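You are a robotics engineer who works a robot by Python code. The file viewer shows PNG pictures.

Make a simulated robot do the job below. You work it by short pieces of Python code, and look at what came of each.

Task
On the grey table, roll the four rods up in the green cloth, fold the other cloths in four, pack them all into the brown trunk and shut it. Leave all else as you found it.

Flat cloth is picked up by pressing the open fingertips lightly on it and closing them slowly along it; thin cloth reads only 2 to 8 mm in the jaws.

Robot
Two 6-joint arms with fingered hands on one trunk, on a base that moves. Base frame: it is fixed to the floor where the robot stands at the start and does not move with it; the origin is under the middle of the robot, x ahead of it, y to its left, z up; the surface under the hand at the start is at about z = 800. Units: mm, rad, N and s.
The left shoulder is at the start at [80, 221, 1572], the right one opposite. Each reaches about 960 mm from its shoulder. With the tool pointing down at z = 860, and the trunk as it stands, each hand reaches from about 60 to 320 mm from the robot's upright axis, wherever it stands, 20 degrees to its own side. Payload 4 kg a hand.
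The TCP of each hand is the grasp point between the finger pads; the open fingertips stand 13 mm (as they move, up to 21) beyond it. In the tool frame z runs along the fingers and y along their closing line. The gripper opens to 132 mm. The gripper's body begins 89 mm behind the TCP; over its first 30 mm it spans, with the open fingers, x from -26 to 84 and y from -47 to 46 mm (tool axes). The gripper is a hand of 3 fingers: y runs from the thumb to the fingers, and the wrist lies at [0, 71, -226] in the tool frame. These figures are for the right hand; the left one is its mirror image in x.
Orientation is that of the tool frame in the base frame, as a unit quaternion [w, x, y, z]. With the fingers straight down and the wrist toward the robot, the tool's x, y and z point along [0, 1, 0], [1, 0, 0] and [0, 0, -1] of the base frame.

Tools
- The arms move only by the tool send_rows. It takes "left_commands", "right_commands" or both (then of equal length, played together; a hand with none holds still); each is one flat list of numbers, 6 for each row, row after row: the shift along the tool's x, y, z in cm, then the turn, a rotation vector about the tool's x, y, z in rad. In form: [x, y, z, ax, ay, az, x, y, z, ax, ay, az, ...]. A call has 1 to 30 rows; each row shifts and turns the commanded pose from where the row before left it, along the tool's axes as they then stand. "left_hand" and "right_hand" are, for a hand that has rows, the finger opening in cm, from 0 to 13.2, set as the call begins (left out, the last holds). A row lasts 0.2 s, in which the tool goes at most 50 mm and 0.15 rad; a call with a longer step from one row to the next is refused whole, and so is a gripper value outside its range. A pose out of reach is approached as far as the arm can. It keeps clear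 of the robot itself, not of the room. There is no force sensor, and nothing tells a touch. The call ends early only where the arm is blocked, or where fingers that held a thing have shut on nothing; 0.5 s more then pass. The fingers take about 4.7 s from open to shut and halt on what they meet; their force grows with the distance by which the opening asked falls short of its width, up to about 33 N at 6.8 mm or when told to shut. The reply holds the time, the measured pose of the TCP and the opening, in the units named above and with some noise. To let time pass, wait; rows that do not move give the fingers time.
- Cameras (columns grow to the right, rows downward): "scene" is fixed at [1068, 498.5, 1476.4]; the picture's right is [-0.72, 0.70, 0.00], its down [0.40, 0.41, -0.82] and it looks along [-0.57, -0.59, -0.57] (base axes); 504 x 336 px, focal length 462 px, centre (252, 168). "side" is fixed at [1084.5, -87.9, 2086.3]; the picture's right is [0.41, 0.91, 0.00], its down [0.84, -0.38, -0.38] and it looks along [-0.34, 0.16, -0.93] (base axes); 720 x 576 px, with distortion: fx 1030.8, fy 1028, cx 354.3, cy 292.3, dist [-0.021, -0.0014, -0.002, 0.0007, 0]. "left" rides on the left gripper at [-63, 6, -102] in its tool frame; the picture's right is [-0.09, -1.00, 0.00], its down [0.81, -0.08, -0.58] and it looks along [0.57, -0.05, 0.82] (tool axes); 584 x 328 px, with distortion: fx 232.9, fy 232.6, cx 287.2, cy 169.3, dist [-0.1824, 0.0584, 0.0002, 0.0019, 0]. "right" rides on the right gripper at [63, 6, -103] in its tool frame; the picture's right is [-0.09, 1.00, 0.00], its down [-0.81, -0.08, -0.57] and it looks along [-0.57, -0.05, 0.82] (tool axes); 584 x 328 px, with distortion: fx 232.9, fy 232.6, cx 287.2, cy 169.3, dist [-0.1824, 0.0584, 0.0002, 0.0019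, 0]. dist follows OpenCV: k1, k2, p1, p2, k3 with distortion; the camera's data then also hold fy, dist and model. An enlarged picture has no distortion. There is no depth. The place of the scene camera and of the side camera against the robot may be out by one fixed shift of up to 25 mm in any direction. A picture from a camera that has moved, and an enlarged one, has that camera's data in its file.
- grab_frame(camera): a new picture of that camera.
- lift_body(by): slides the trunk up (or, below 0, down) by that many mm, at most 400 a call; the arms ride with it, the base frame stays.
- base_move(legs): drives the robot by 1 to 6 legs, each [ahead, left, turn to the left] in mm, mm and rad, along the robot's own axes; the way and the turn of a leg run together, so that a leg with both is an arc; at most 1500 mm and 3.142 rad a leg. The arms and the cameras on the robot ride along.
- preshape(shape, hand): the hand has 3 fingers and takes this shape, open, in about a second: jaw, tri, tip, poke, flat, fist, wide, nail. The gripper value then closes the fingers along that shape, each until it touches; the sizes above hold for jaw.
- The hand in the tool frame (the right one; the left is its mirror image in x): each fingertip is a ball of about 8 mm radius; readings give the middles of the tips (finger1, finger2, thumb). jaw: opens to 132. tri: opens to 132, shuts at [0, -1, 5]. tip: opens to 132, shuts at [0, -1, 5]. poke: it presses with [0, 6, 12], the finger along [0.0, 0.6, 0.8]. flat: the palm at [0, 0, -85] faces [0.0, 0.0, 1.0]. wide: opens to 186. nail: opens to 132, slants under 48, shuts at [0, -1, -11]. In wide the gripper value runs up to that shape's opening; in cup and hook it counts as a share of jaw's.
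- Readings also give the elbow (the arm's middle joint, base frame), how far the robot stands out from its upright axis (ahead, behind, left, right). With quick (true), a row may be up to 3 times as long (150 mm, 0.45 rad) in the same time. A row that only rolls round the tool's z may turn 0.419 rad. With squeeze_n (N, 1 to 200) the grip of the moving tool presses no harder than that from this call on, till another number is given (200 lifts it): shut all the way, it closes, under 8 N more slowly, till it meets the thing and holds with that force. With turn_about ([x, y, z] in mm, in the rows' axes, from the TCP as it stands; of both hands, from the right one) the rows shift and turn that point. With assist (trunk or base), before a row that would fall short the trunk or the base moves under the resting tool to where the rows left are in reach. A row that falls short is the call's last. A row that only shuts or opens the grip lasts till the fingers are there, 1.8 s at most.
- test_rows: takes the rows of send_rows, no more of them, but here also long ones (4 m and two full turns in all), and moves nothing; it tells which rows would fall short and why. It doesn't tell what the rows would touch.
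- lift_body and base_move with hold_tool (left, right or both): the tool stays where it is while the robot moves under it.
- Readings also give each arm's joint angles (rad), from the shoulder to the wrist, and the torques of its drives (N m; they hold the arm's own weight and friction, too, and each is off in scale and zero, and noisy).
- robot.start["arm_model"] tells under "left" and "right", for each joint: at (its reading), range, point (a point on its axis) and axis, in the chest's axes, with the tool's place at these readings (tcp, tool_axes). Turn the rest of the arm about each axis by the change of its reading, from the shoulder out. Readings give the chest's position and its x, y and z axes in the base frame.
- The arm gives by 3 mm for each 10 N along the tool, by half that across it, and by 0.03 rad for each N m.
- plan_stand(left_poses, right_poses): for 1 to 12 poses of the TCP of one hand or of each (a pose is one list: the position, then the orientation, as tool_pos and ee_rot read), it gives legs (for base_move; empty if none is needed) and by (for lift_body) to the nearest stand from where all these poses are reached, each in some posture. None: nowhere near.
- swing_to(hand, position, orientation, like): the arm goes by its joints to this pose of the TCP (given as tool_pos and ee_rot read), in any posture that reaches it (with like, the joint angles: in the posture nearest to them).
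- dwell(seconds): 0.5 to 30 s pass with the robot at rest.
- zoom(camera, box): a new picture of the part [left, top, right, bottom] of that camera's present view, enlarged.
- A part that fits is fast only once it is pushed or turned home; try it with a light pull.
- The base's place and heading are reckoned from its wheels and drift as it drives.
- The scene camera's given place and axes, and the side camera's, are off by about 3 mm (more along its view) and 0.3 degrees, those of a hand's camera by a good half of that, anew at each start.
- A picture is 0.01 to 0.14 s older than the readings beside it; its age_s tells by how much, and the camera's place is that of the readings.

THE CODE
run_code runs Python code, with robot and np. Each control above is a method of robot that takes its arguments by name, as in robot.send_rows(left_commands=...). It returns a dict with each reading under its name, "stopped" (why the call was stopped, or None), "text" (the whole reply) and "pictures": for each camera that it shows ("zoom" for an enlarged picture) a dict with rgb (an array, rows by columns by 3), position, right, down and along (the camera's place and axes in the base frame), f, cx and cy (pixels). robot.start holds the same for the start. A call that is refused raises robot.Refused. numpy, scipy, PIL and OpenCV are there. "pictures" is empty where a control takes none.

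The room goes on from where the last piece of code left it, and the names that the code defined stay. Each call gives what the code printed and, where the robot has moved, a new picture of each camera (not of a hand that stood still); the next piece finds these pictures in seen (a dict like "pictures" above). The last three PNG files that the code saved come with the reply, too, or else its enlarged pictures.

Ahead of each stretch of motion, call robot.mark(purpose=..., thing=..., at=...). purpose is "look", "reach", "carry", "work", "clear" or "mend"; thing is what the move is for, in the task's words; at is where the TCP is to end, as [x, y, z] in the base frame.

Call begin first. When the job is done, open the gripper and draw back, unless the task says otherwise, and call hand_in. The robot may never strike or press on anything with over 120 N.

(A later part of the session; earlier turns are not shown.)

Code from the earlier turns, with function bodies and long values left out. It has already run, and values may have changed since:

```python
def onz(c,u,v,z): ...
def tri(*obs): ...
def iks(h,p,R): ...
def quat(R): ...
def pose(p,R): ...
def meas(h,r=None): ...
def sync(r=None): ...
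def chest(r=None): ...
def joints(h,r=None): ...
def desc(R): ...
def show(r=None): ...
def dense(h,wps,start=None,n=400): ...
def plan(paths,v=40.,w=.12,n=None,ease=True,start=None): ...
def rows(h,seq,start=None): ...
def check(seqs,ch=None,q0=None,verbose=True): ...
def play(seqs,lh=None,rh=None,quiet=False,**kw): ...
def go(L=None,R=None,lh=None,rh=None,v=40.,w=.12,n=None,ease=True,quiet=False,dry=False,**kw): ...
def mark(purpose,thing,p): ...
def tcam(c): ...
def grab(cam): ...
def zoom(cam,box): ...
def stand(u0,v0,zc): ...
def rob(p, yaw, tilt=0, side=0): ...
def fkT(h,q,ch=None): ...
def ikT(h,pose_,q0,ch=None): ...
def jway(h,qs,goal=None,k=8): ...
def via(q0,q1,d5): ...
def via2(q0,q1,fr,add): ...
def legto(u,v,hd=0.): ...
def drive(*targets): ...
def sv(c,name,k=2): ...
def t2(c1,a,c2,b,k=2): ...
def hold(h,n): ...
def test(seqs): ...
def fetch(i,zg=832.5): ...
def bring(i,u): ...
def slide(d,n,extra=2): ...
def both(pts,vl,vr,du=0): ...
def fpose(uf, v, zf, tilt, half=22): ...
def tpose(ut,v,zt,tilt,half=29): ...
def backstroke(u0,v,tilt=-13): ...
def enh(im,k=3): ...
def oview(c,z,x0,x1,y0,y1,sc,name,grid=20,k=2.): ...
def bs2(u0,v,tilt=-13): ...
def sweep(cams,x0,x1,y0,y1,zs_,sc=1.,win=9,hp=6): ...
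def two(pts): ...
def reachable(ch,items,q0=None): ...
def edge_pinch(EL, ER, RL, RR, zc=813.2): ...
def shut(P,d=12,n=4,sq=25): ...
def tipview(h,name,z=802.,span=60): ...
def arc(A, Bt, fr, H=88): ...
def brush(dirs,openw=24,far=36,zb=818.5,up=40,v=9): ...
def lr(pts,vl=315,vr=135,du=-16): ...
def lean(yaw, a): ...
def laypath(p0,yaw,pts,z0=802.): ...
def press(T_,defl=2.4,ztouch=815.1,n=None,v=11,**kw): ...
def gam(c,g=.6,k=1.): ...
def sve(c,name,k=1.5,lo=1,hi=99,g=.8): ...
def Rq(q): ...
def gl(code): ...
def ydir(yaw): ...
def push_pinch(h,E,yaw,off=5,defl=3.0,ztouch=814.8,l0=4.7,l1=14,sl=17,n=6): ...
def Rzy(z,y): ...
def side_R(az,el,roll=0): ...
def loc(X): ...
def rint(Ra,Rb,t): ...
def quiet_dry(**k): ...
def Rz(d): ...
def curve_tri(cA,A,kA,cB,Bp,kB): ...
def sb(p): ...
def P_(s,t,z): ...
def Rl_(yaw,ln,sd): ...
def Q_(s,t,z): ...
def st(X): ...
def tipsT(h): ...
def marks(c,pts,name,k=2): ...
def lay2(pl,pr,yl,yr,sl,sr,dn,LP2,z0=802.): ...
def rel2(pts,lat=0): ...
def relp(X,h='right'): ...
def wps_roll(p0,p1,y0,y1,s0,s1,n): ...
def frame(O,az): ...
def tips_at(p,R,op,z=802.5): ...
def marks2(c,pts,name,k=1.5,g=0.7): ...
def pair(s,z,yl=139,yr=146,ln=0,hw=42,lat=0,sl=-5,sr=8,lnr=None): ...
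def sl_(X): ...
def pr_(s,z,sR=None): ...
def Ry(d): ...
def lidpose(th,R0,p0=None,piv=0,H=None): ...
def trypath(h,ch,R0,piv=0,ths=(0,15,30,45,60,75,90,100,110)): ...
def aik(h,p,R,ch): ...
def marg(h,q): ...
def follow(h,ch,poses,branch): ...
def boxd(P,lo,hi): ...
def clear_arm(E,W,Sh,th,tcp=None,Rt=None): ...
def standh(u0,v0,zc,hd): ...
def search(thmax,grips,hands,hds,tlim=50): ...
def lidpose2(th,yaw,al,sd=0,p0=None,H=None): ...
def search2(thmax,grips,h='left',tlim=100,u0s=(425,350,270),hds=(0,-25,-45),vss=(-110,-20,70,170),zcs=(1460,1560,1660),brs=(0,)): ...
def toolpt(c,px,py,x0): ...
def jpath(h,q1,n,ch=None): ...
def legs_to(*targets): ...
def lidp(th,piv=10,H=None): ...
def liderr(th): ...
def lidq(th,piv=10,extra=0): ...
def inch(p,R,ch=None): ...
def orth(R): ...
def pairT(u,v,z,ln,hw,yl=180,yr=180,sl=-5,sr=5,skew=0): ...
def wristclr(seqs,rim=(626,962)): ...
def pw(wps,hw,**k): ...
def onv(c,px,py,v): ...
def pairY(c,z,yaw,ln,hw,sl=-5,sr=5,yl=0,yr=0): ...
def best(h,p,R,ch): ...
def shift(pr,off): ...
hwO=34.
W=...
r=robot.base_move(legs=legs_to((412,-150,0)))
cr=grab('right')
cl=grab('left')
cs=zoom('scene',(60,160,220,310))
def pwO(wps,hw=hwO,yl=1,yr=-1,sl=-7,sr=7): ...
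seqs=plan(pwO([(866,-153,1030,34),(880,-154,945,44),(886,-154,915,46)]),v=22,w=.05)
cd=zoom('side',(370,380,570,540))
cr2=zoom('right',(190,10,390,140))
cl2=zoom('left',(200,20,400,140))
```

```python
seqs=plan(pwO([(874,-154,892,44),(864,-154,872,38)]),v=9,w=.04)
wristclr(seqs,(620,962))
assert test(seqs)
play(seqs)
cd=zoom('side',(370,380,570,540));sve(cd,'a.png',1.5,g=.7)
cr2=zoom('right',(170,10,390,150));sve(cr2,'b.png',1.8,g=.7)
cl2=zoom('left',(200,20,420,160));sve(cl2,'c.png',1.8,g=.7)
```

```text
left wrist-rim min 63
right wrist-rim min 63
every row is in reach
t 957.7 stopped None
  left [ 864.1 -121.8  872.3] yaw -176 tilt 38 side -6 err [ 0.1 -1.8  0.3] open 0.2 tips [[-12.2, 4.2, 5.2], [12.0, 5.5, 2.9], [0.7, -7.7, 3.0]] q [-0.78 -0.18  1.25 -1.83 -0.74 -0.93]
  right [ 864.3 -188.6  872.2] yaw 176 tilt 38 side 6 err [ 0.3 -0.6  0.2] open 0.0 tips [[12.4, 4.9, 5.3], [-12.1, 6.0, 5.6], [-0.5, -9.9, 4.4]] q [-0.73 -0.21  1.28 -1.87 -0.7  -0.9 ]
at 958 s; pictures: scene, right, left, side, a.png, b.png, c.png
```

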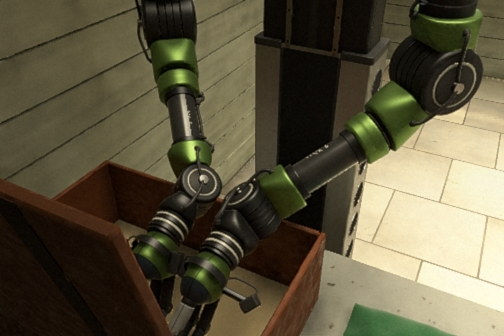

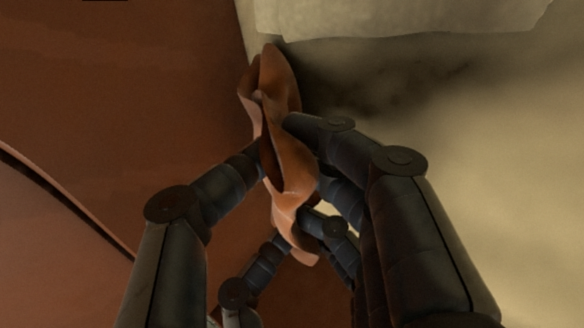

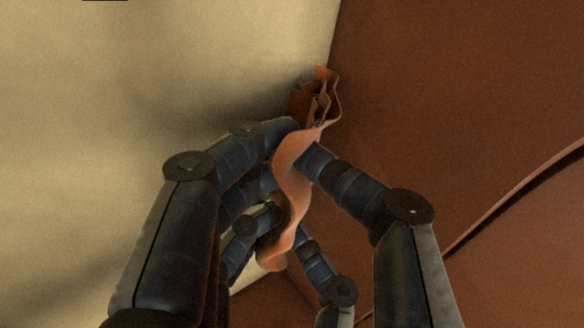

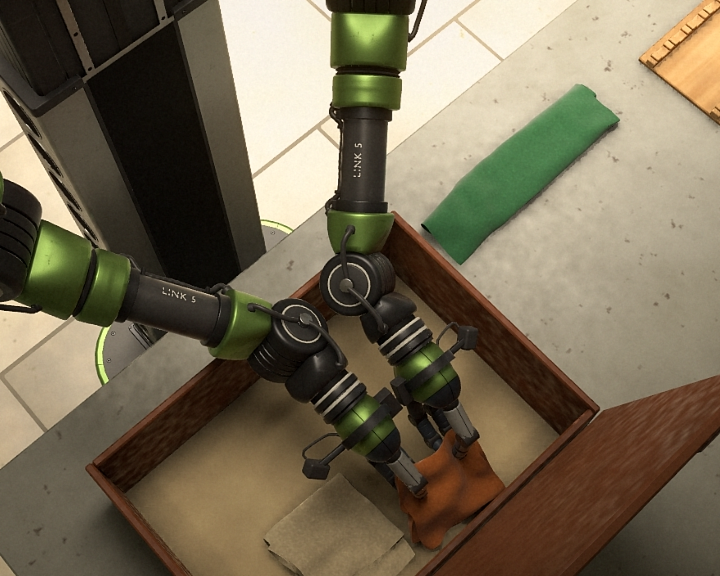

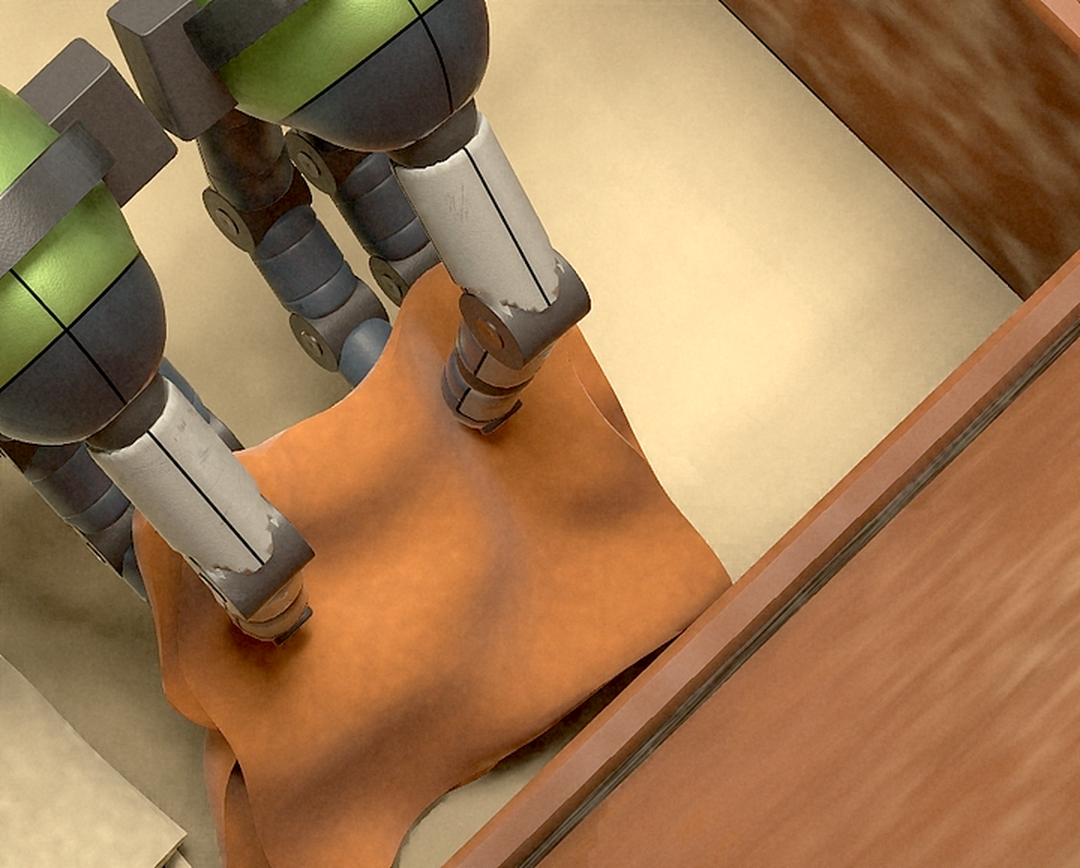

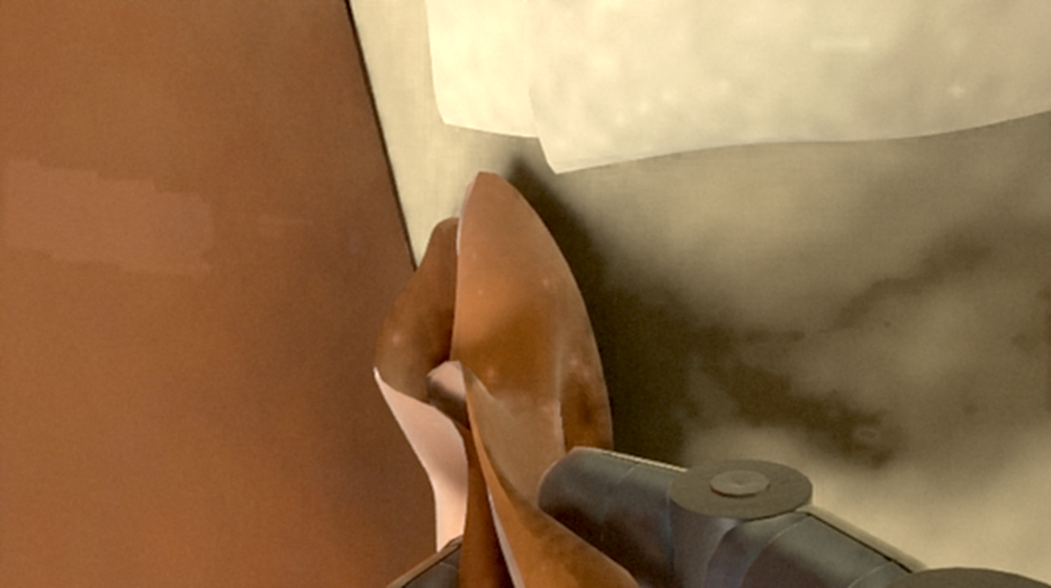

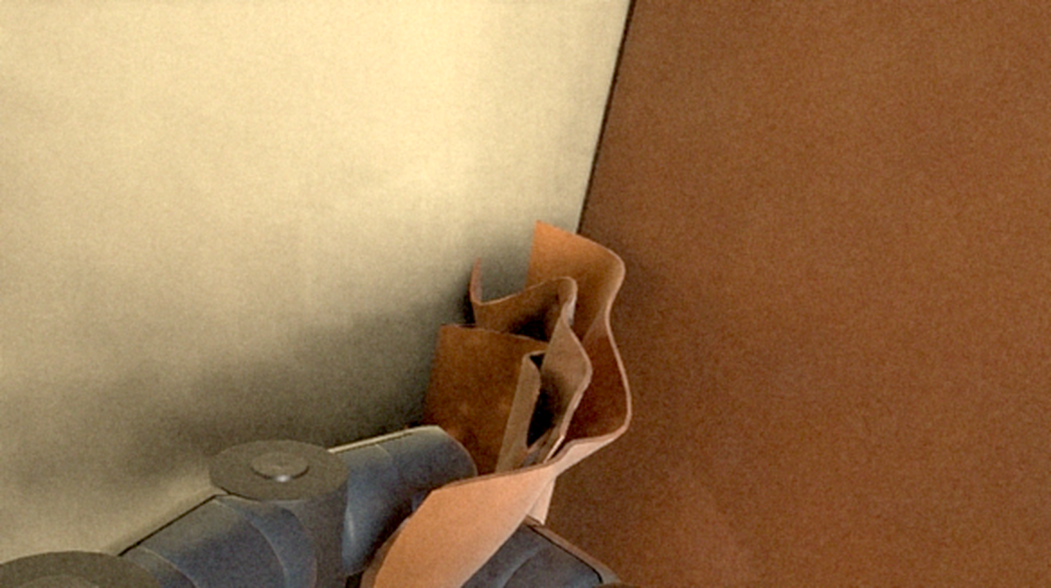

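```python
seqs=plan(pwO([(848,-154,872,35),(834,-154,867,31)]),v=9,w=.04)
wristclr(seqs,(620,962))
assert test(seqs)
play(seqs)
cd=zoom('side',(370,380,570,540));sve(cd,'a.png',1.5,g=.7)
cr2=zoom('right',(170,10,390,150));sve(cr2,'b.png',1.8,g=.7)
cl2=zoom('left',(220,30,420,160));sve(cl2,'c.png',1.8,g=.7)
```

```text
left wrist-rim min 65
right wrist-rim min 65
every row is in reach
t 959.5 stopped None
  left [ 833.6 -121.3  866.8] yaw -177 tilt 31 side -6 err [-0.4 -1.3 -0.2] open 0.2 tips [[-12.2, 4.2, 5.2], [12.0, 5.5, 2.9], [0.7, -7.7, 3.0]] q [-0.81 -0.24  1.36 -1.58 -0.7  -1.14]
  right [ 834.4 -188.8  866.9] yaw 177 tilt 31 side 6 err [ 0.4 -0.8 -0.1] open 0.0 tips [[12.4, 4.9, 5.3], [-12.1, 6.0, 5.6], [-0.5, -9.9, 4.4]] q [-0.76 -0.26  1.38 -1.62 -0.66 -1.12]
at 960 s; pictures: scene, right, left, side, a.png, b.png, c.png
```

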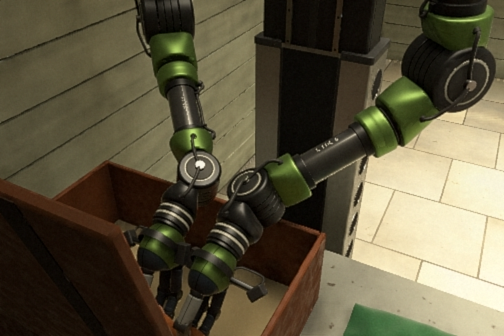

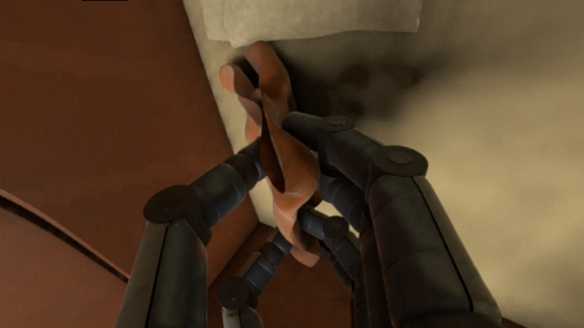

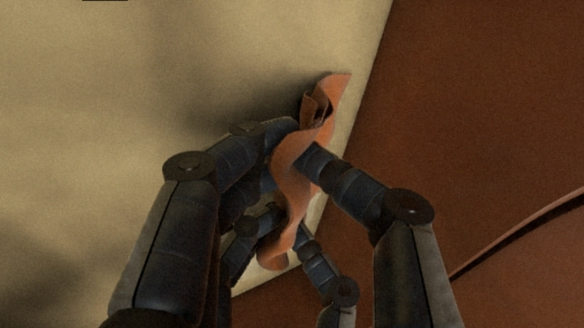

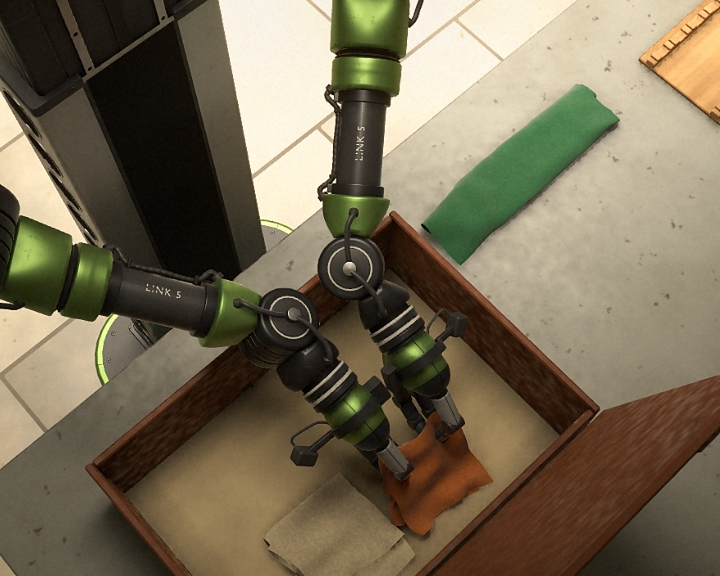

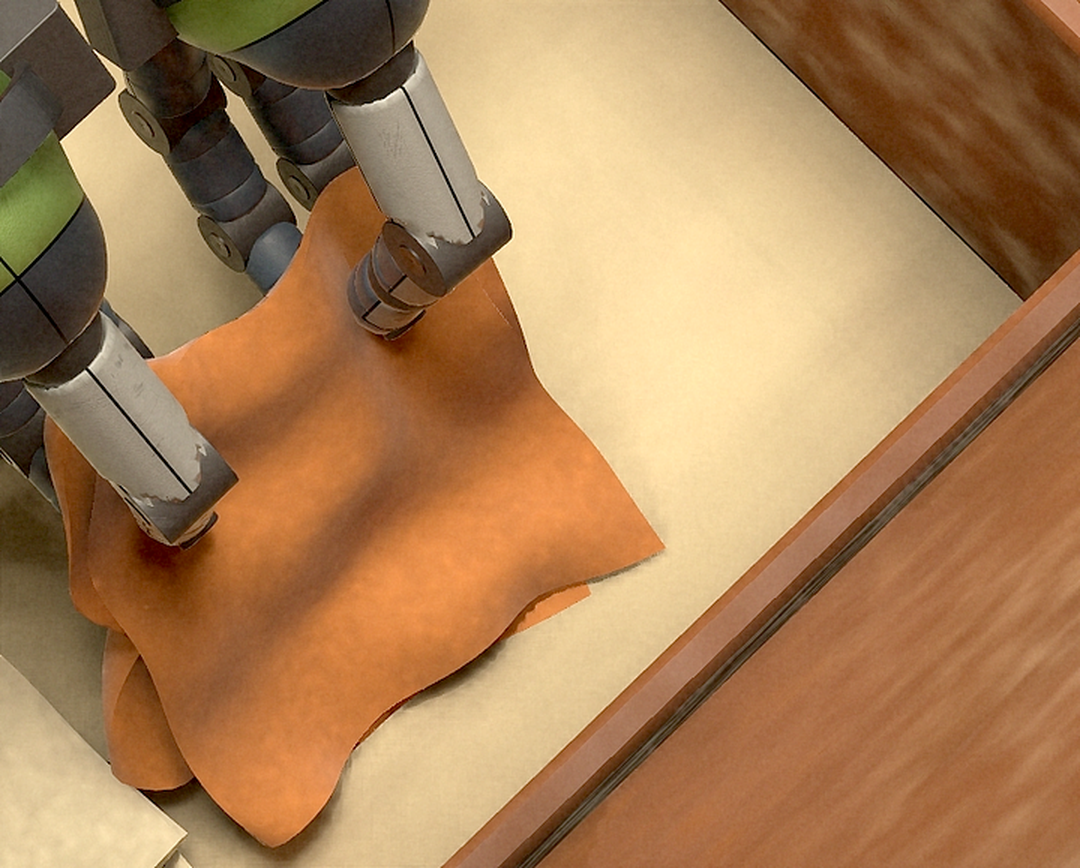

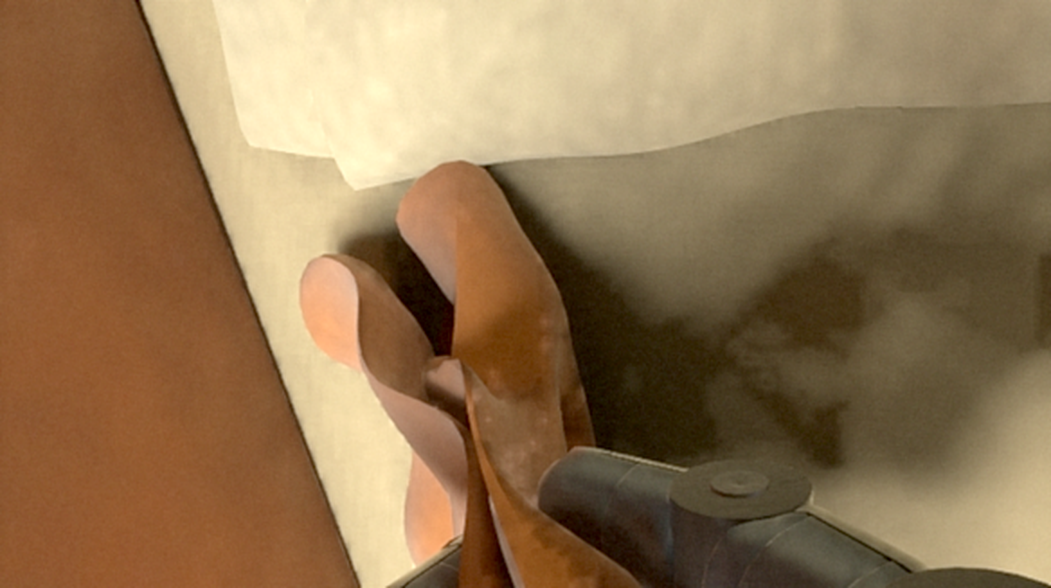

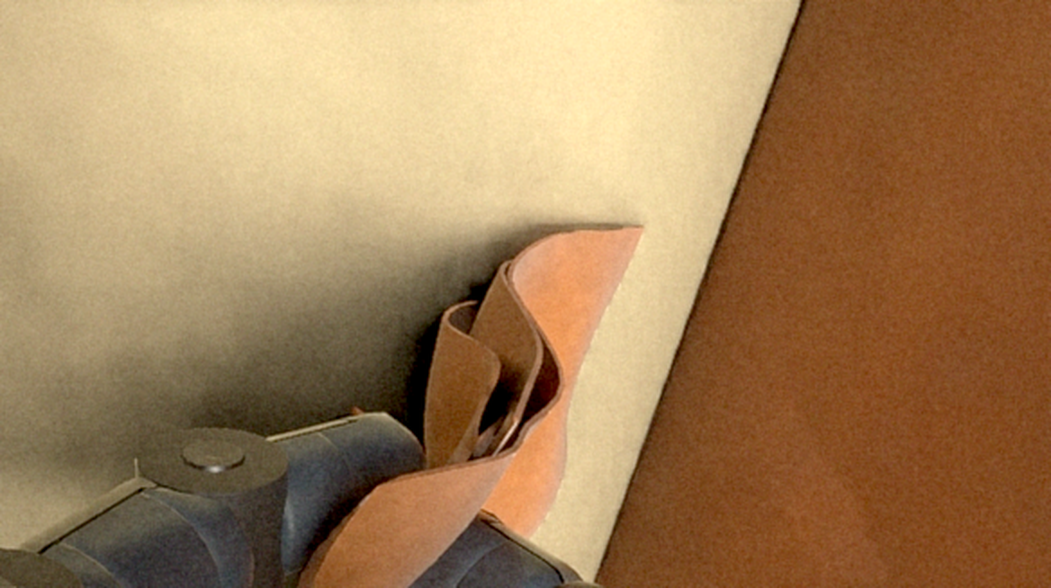

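```python
cr3=zoom('right',(270,130,390,250));sve(cr3,'b.png',1.8,g=.55)
cl3=zoom('left',(220,100,320,200));sve(cl3,'c.png',1.8,g=.55)
cd=zoom('side',(350,400,450,500));sve(cd,'a.png',1.5,g=.6)
print(onz(cl2,358/1.8,410/1.8,815).round(0),onz(cl2,358/1.8,410/1.8,830).round(0))
```

```text
[ 861. -130.  815.] [ 851. -120.  830.]
at 960 s; pictures: b.png, c.png, a.png
```

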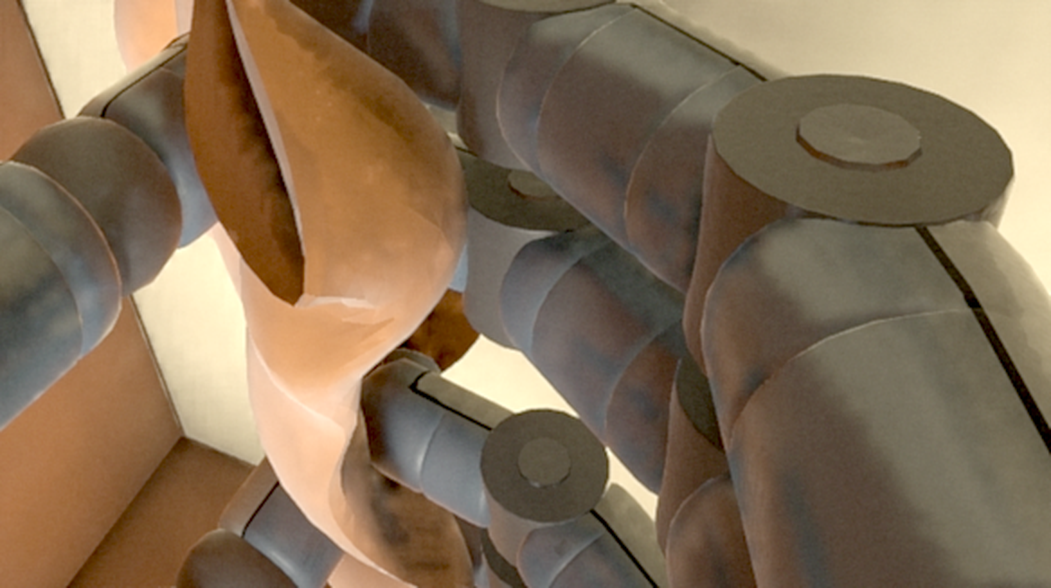

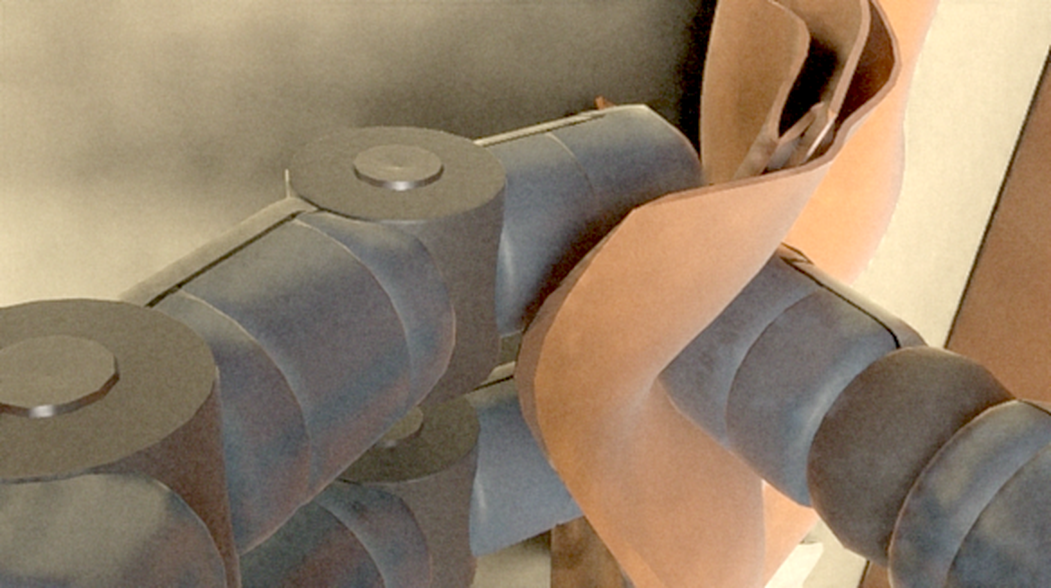

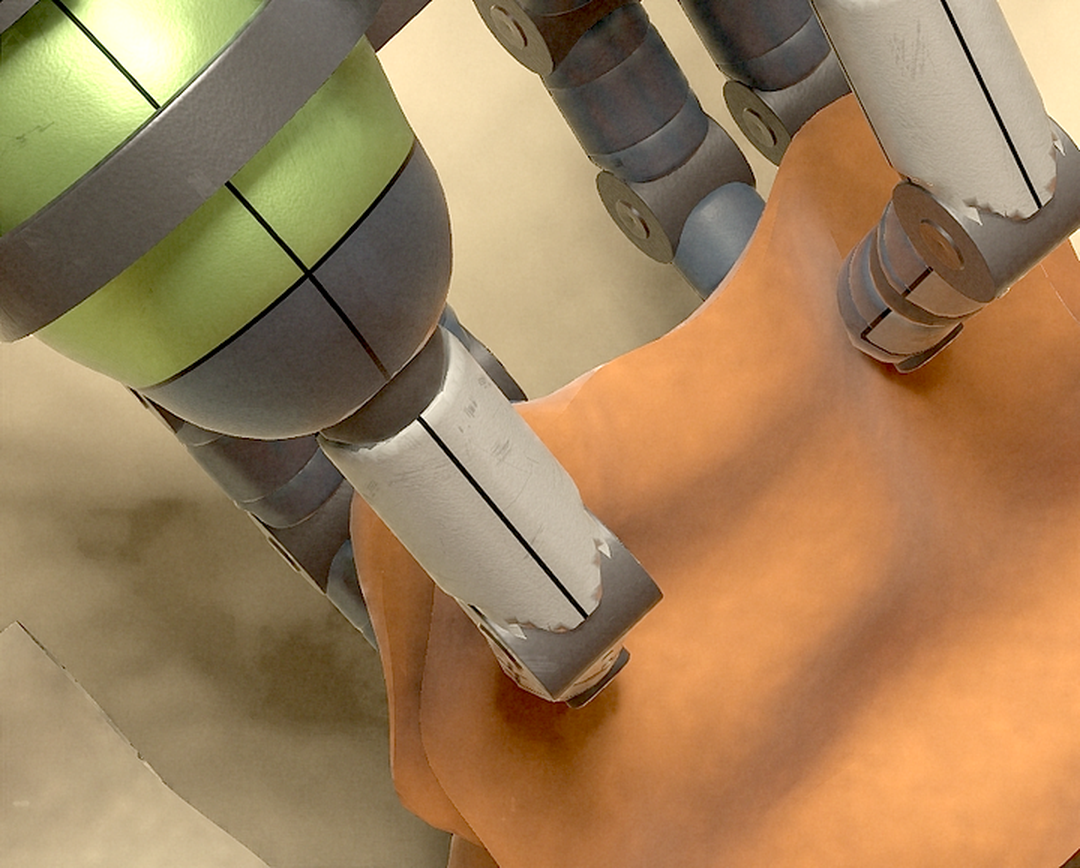

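```python
for px,py in ((478,335),(450,368),(445,295)):
    print(tri((cl3,600/1.8,100/1.8),(cr3,px/1.8,py/1.8)), onz(cr3,px/1.8,py/1.8,815).round(0), onv(cr3,px/1.8,py/1.8,-125))
```

```text
(array([ 839.2, -115.3,  834.3]), [7.2, 7.2]) [841. -96. 815.] [ 829. -125.  838.]
(array([ 839.2, -112.6,  839.4]), [4.4, 4.4]) [848. -82. 815.] [ 831. -125.  846.]
(array([ 845. , -118.8,  829.5]), [4.9, 4.9]) [ 847. -104.  815.] [ 838. -125.  832.]
at 960 s; pictures: none, as the robot has not moved
```

```python
mark('mend','orange cloth: corner curled under',(856,-154,898))
seqs=plan(pwO([(845,-154,886,33),(858,-154,898,35)]),v=10,w=.04)
wristclr(seqs,(620,962))
assert test(seqs)
play(seqs)
cd=zoom('side',(370,380,570,540));sve(cd,'a.png',1.5,g=.7)
cr2=zoom('right',(190,10,410,230));sve(cr2,'b.png',1.8,g=.6)
cl2=zoom('left',(220,30,400,150));sve(cl2,'c.png',1.8,g=.6)
```

```text
left wrist-rim min 73
right wrist-rim min 73
every row is in reach
t 961.3 stopped None
  left [ 857.7 -121.5  897.1] yaw -177 tilt 35 side -6 err [-0.3 -1.5 -0.9] open 0.2 tips [[-12.2, 4.2, 5.2], [12.0, 5.5, 2.9], [0.7, -7.7, 3.0]] q [-0.77 -0.24  1.42 -1.64 -0.69 -1.15]
  right [ 858.2 -188.8  897.3] yaw 177 tilt 35 side 6 err [ 0.2 -0.8 -0.7] open 0.0 tips [[12.4, 4.9, 5.3], [-12.1, 6.0, 5.6], [-0.5, -9.9, 4.4]] q [-0.72 -0.26  1.44 -1.66 -0.65 -1.14]
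at 961 s; pictures: scene, right, left, side, a.png, b.png, c.png
```

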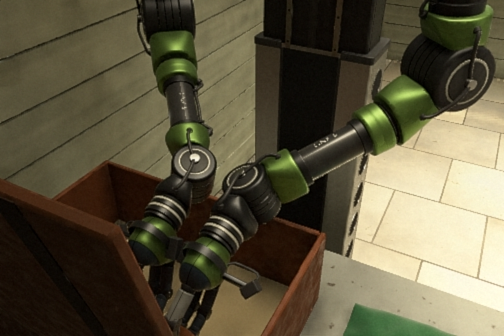

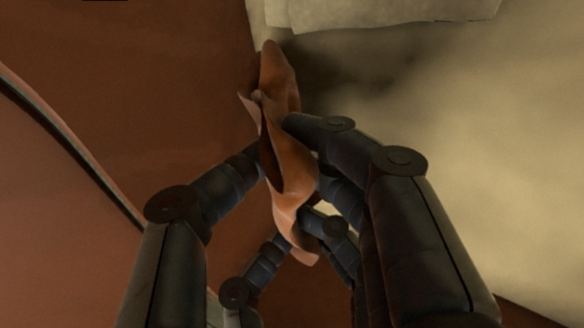

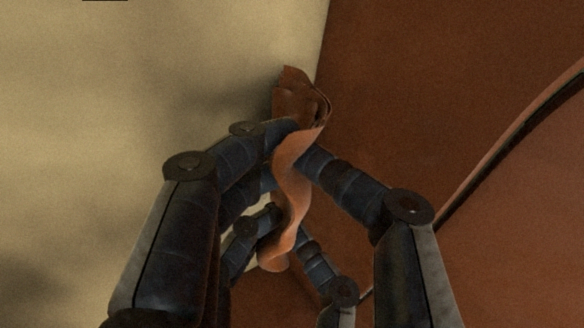

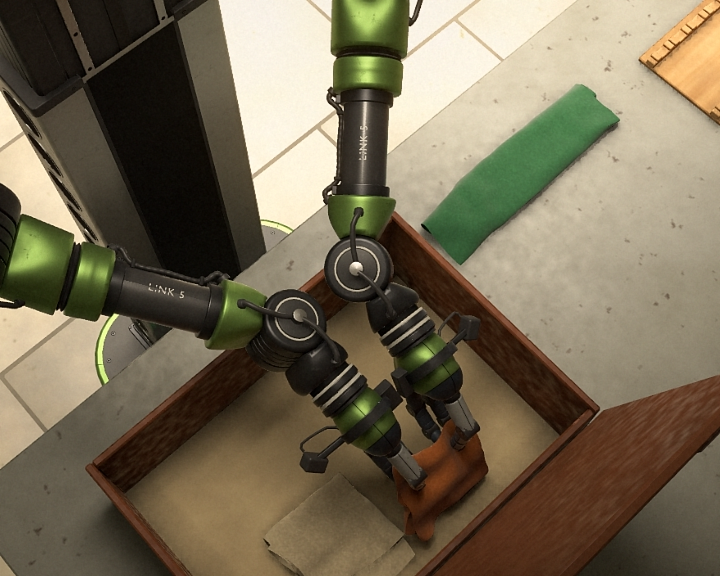

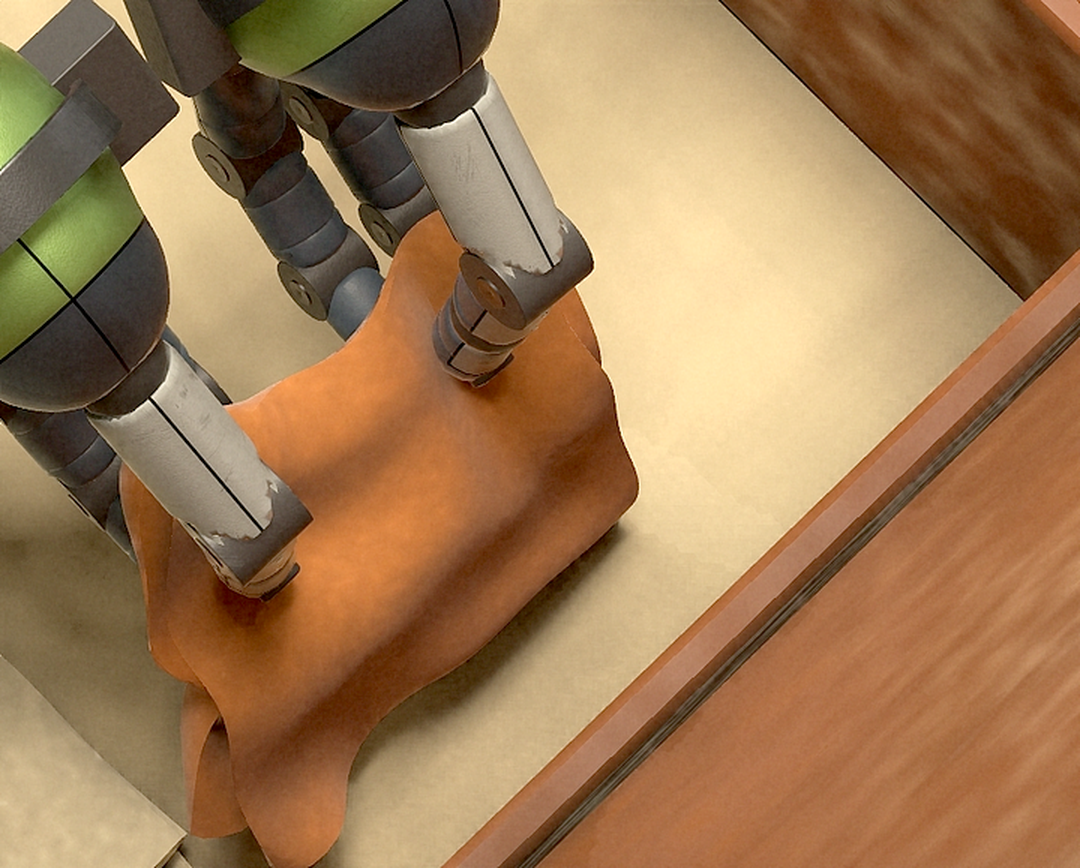

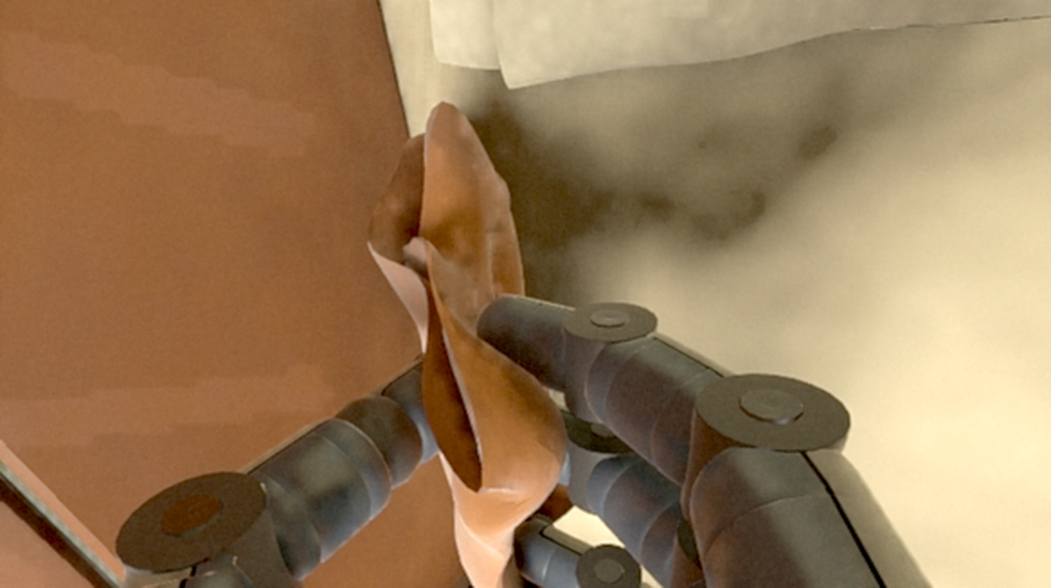

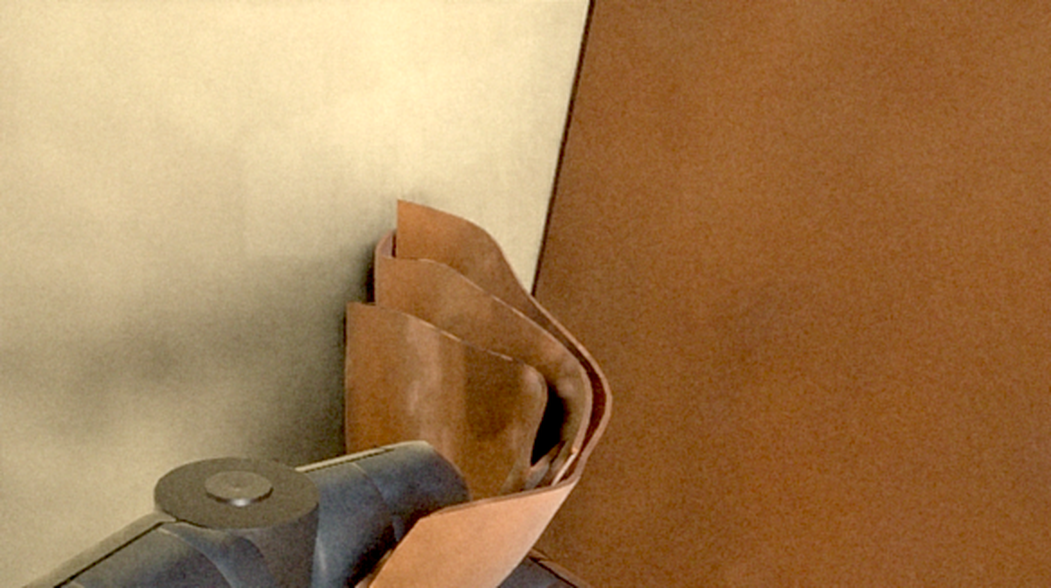

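```python
mark('carry','orange cloth',(812,-154,838))
seqs=plan(pwO([(842,-153,880,33),(830,-152,860,30),(812,-151,839,24)]),v=10,w=.04)
wristclr(seqs,(620,962))
assert test(seqs)
play(seqs)
cd=zoom('side',(350,380,550,540));sve(cd,'a.png',1.5,g=.7)
cr2=zoom('right',(130,10,390,230));sve(cr2,'b.png',1.8,g=.6)
cl2=zoom('left',(220,30,460,200));sve(cl2,'c.png',1.8,g=.6)
```

```text
left wrist-rim min 64
right wrist-rim min 64
every row is in reach
t 963.8 stopped None
  left [ 811.9 -118.2  839. ] yaw -177 tilt 24 side -6 err [-0.1 -1.2 -0. ] open 0.2 tips [[-12.2, 4.2, 5.2], [12.0, 5.5, 2.9], [0.7, -7.7, 3.0]] q [-0.8  -0.24  1.33 -1.44 -0.66 -1.23]
  right [ 812.7 -185.7  839.3] yaw 177 tilt 24 side 7 err [ 0.7 -0.7  0.3] open 0.0 tips [[12.4, 4.9, 5.3], [-12.1, 6.0, 5.6], [-0.5, -9.9, 4.4]] q [-0.77 -0.25  1.34 -1.46 -0.63 -1.22]
at 964 s; pictures: scene, right, left, side, a.png, b.png, c.png
```

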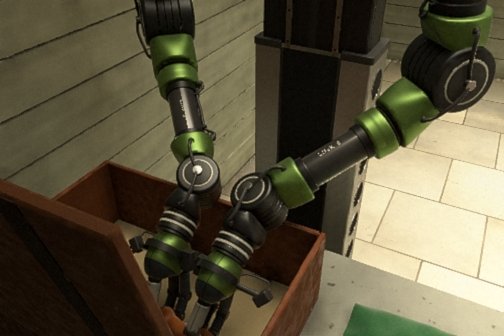

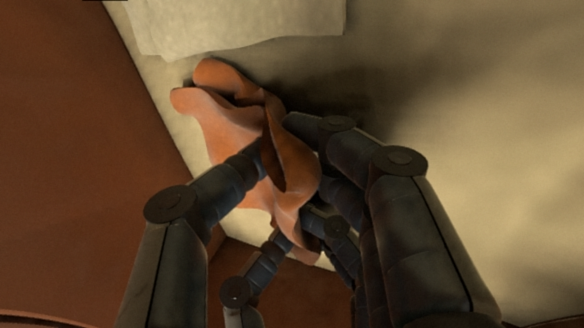

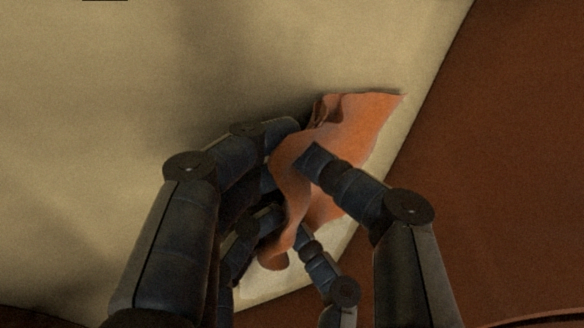

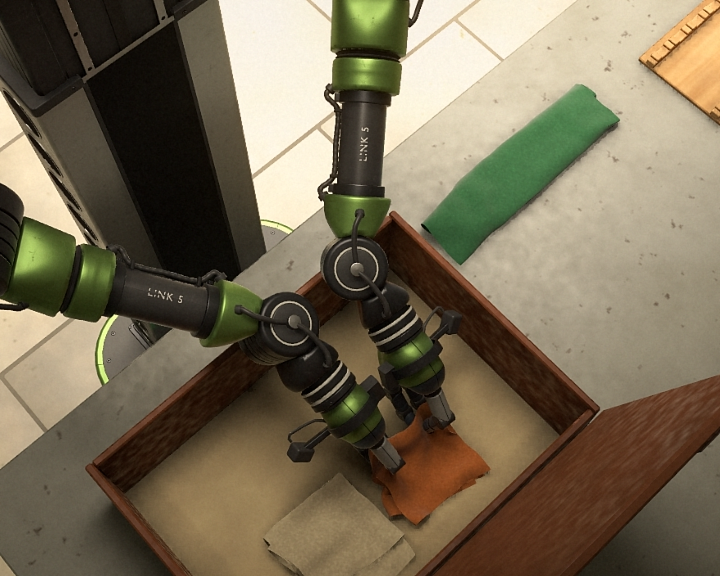

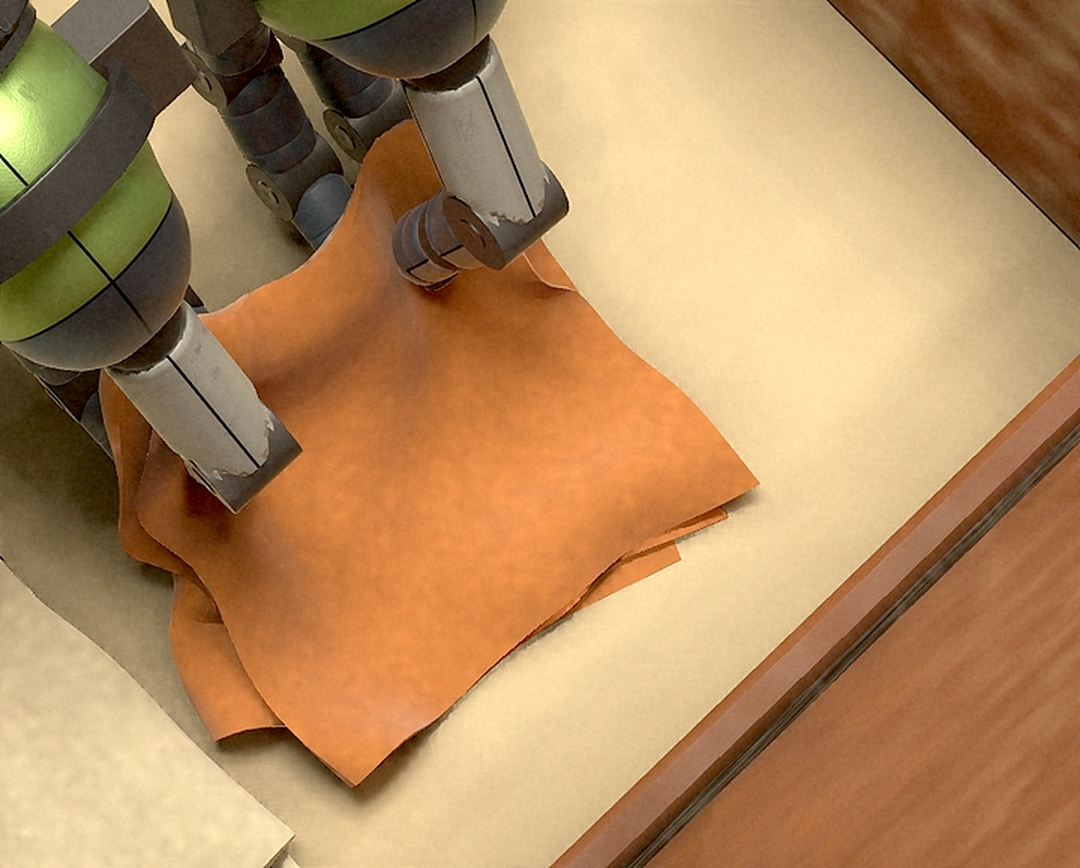

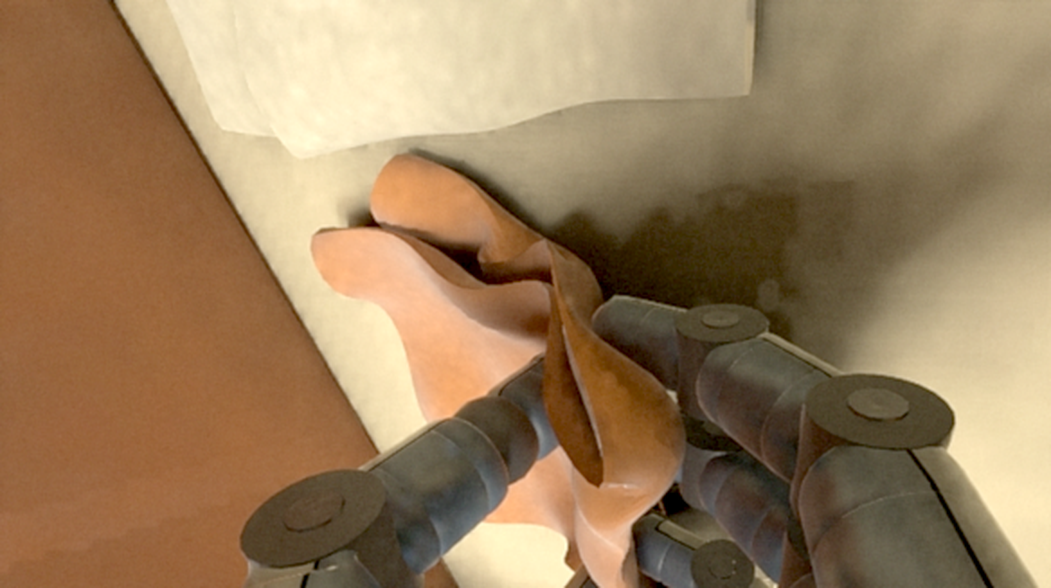

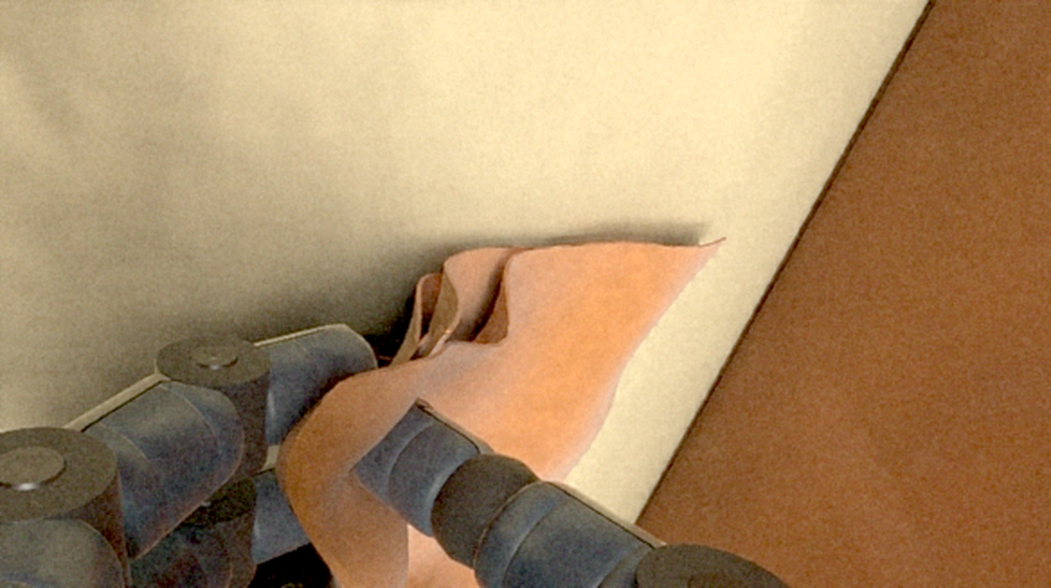

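```python
oview(cd,818,780,950,-240,-70,5,'a.png',k=0)
cr3=zoom('right',(270,150,370,230));sve(cr3,'b.png',1.8,g=.5)
cl3=zoom('left',(270,85,350,145));sve(cl3,'c.png',1.8,g=.5)
print(tipsT('left').round(0))
k=1.8
print('hand cams: L4 left',onz(cl2,725/k,238/k,820).round(0),'L34 right',onz(cr2,315/k,235/k,822).round(0),'L12 right',onz(cr2,395/k,156/k,818).round(0))
```

```text
[[ 810. -107.  831.]
 [ 808. -131.  836.]
 [ 820. -119.  839.]]
hand cams: L4 left [909. -93. 820.] L34 right [ 902. -213.  822.] L12 right [ 868. -231.  818.]
at 964 s; pictures: a.png, b.png, c.png
```

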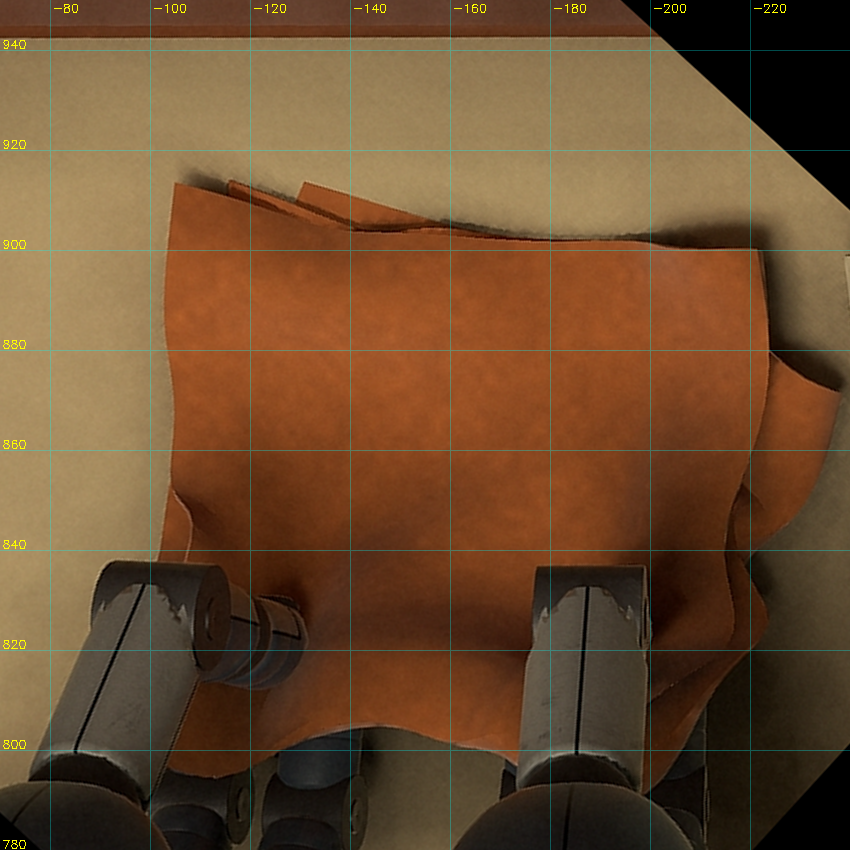

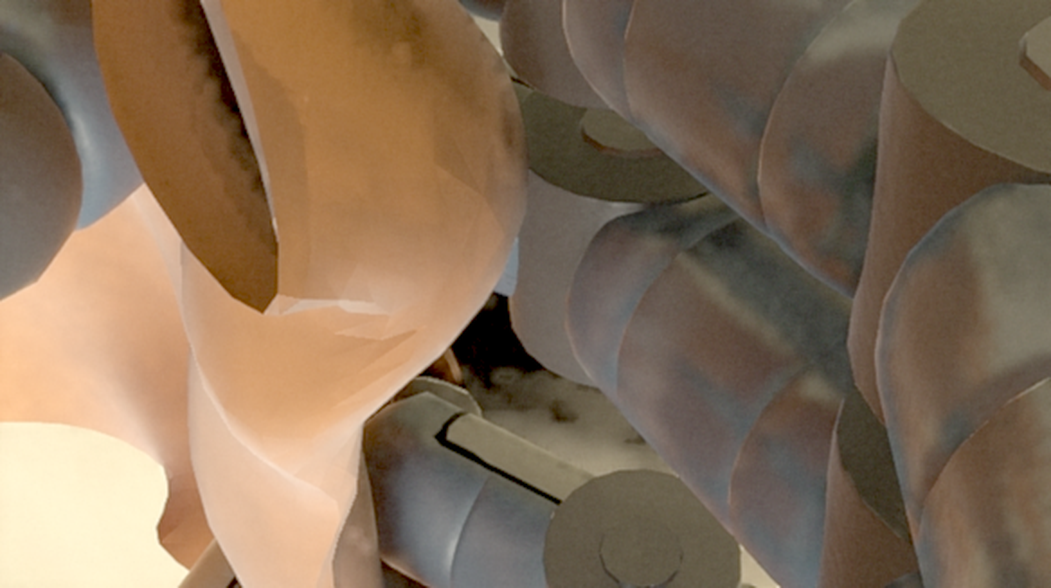

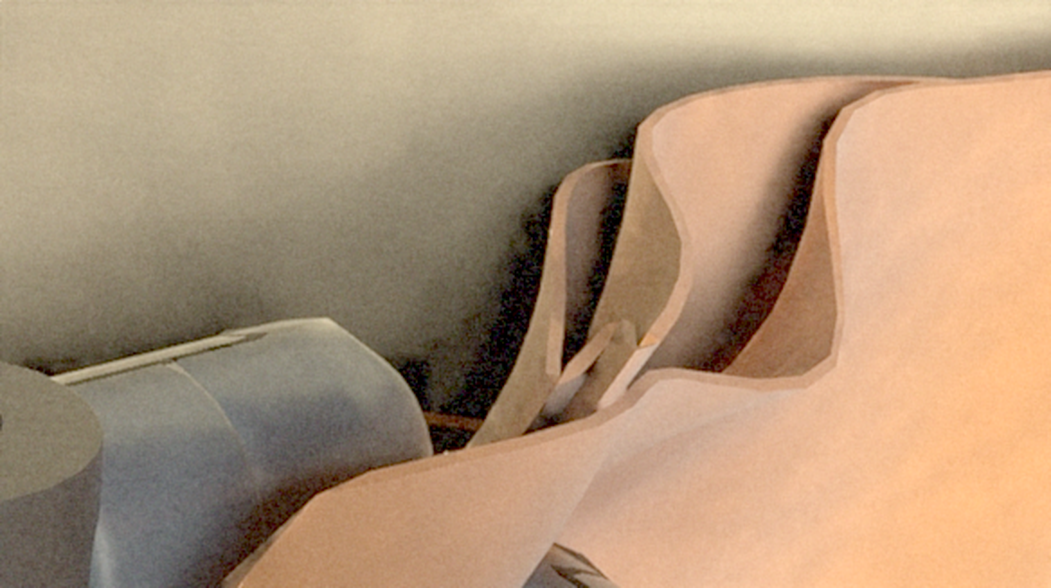

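```python
mark('work','orange cloth: even the ends at the back wall',(868,-151,838))
seqs=plan(pwO([(835,-150,838,29),(852,-149,837,33)]),v=7,w=.04)
wristclr(seqs,(620,962))
assert test(seqs)
play(seqs)
cd=zoom('side',(370,380,570,540));sve(cd,'a.png',1.5,g=.7)
cr2=zoom('right',(130,10,390,230));sve(cr2,'b.png',1.8,g=.6)
cl2=zoom('left',(220,30,460,200));sve(cl2,'c.png',1.8,g=.6)
```

```text
left wrist-rim min 55
right wrist-rim min 55
every row is in reach
t 966.0 stopped None
  left [ 851.7 -116.4  836.6] yaw -177 tilt 33 side -6 err [-0.3 -1.4 -0.4] open 0.2 tips [[-12.2, 4.2, 5.2], [12.0, 5.5, 2.9], [0.7, -7.7, 3.0]] q [-0.76 -0.16  1.16 -1.8  -0.69 -0.92]
  right [ 852.3 -183.5  837.1] yaw 177 tilt 33 side 6 err [ 0.3 -0.5  0.1] open 0.0 tips [[12.4, 4.9, 5.3], [-12.1, 6.0, 5.6], [-0.5, -9.9, 4.4]] q [-0.74 -0.17  1.17 -1.83 -0.68 -0.9 ]
at 966 s; pictures: scene, right, left, side, a.png, b.png, c.png
```

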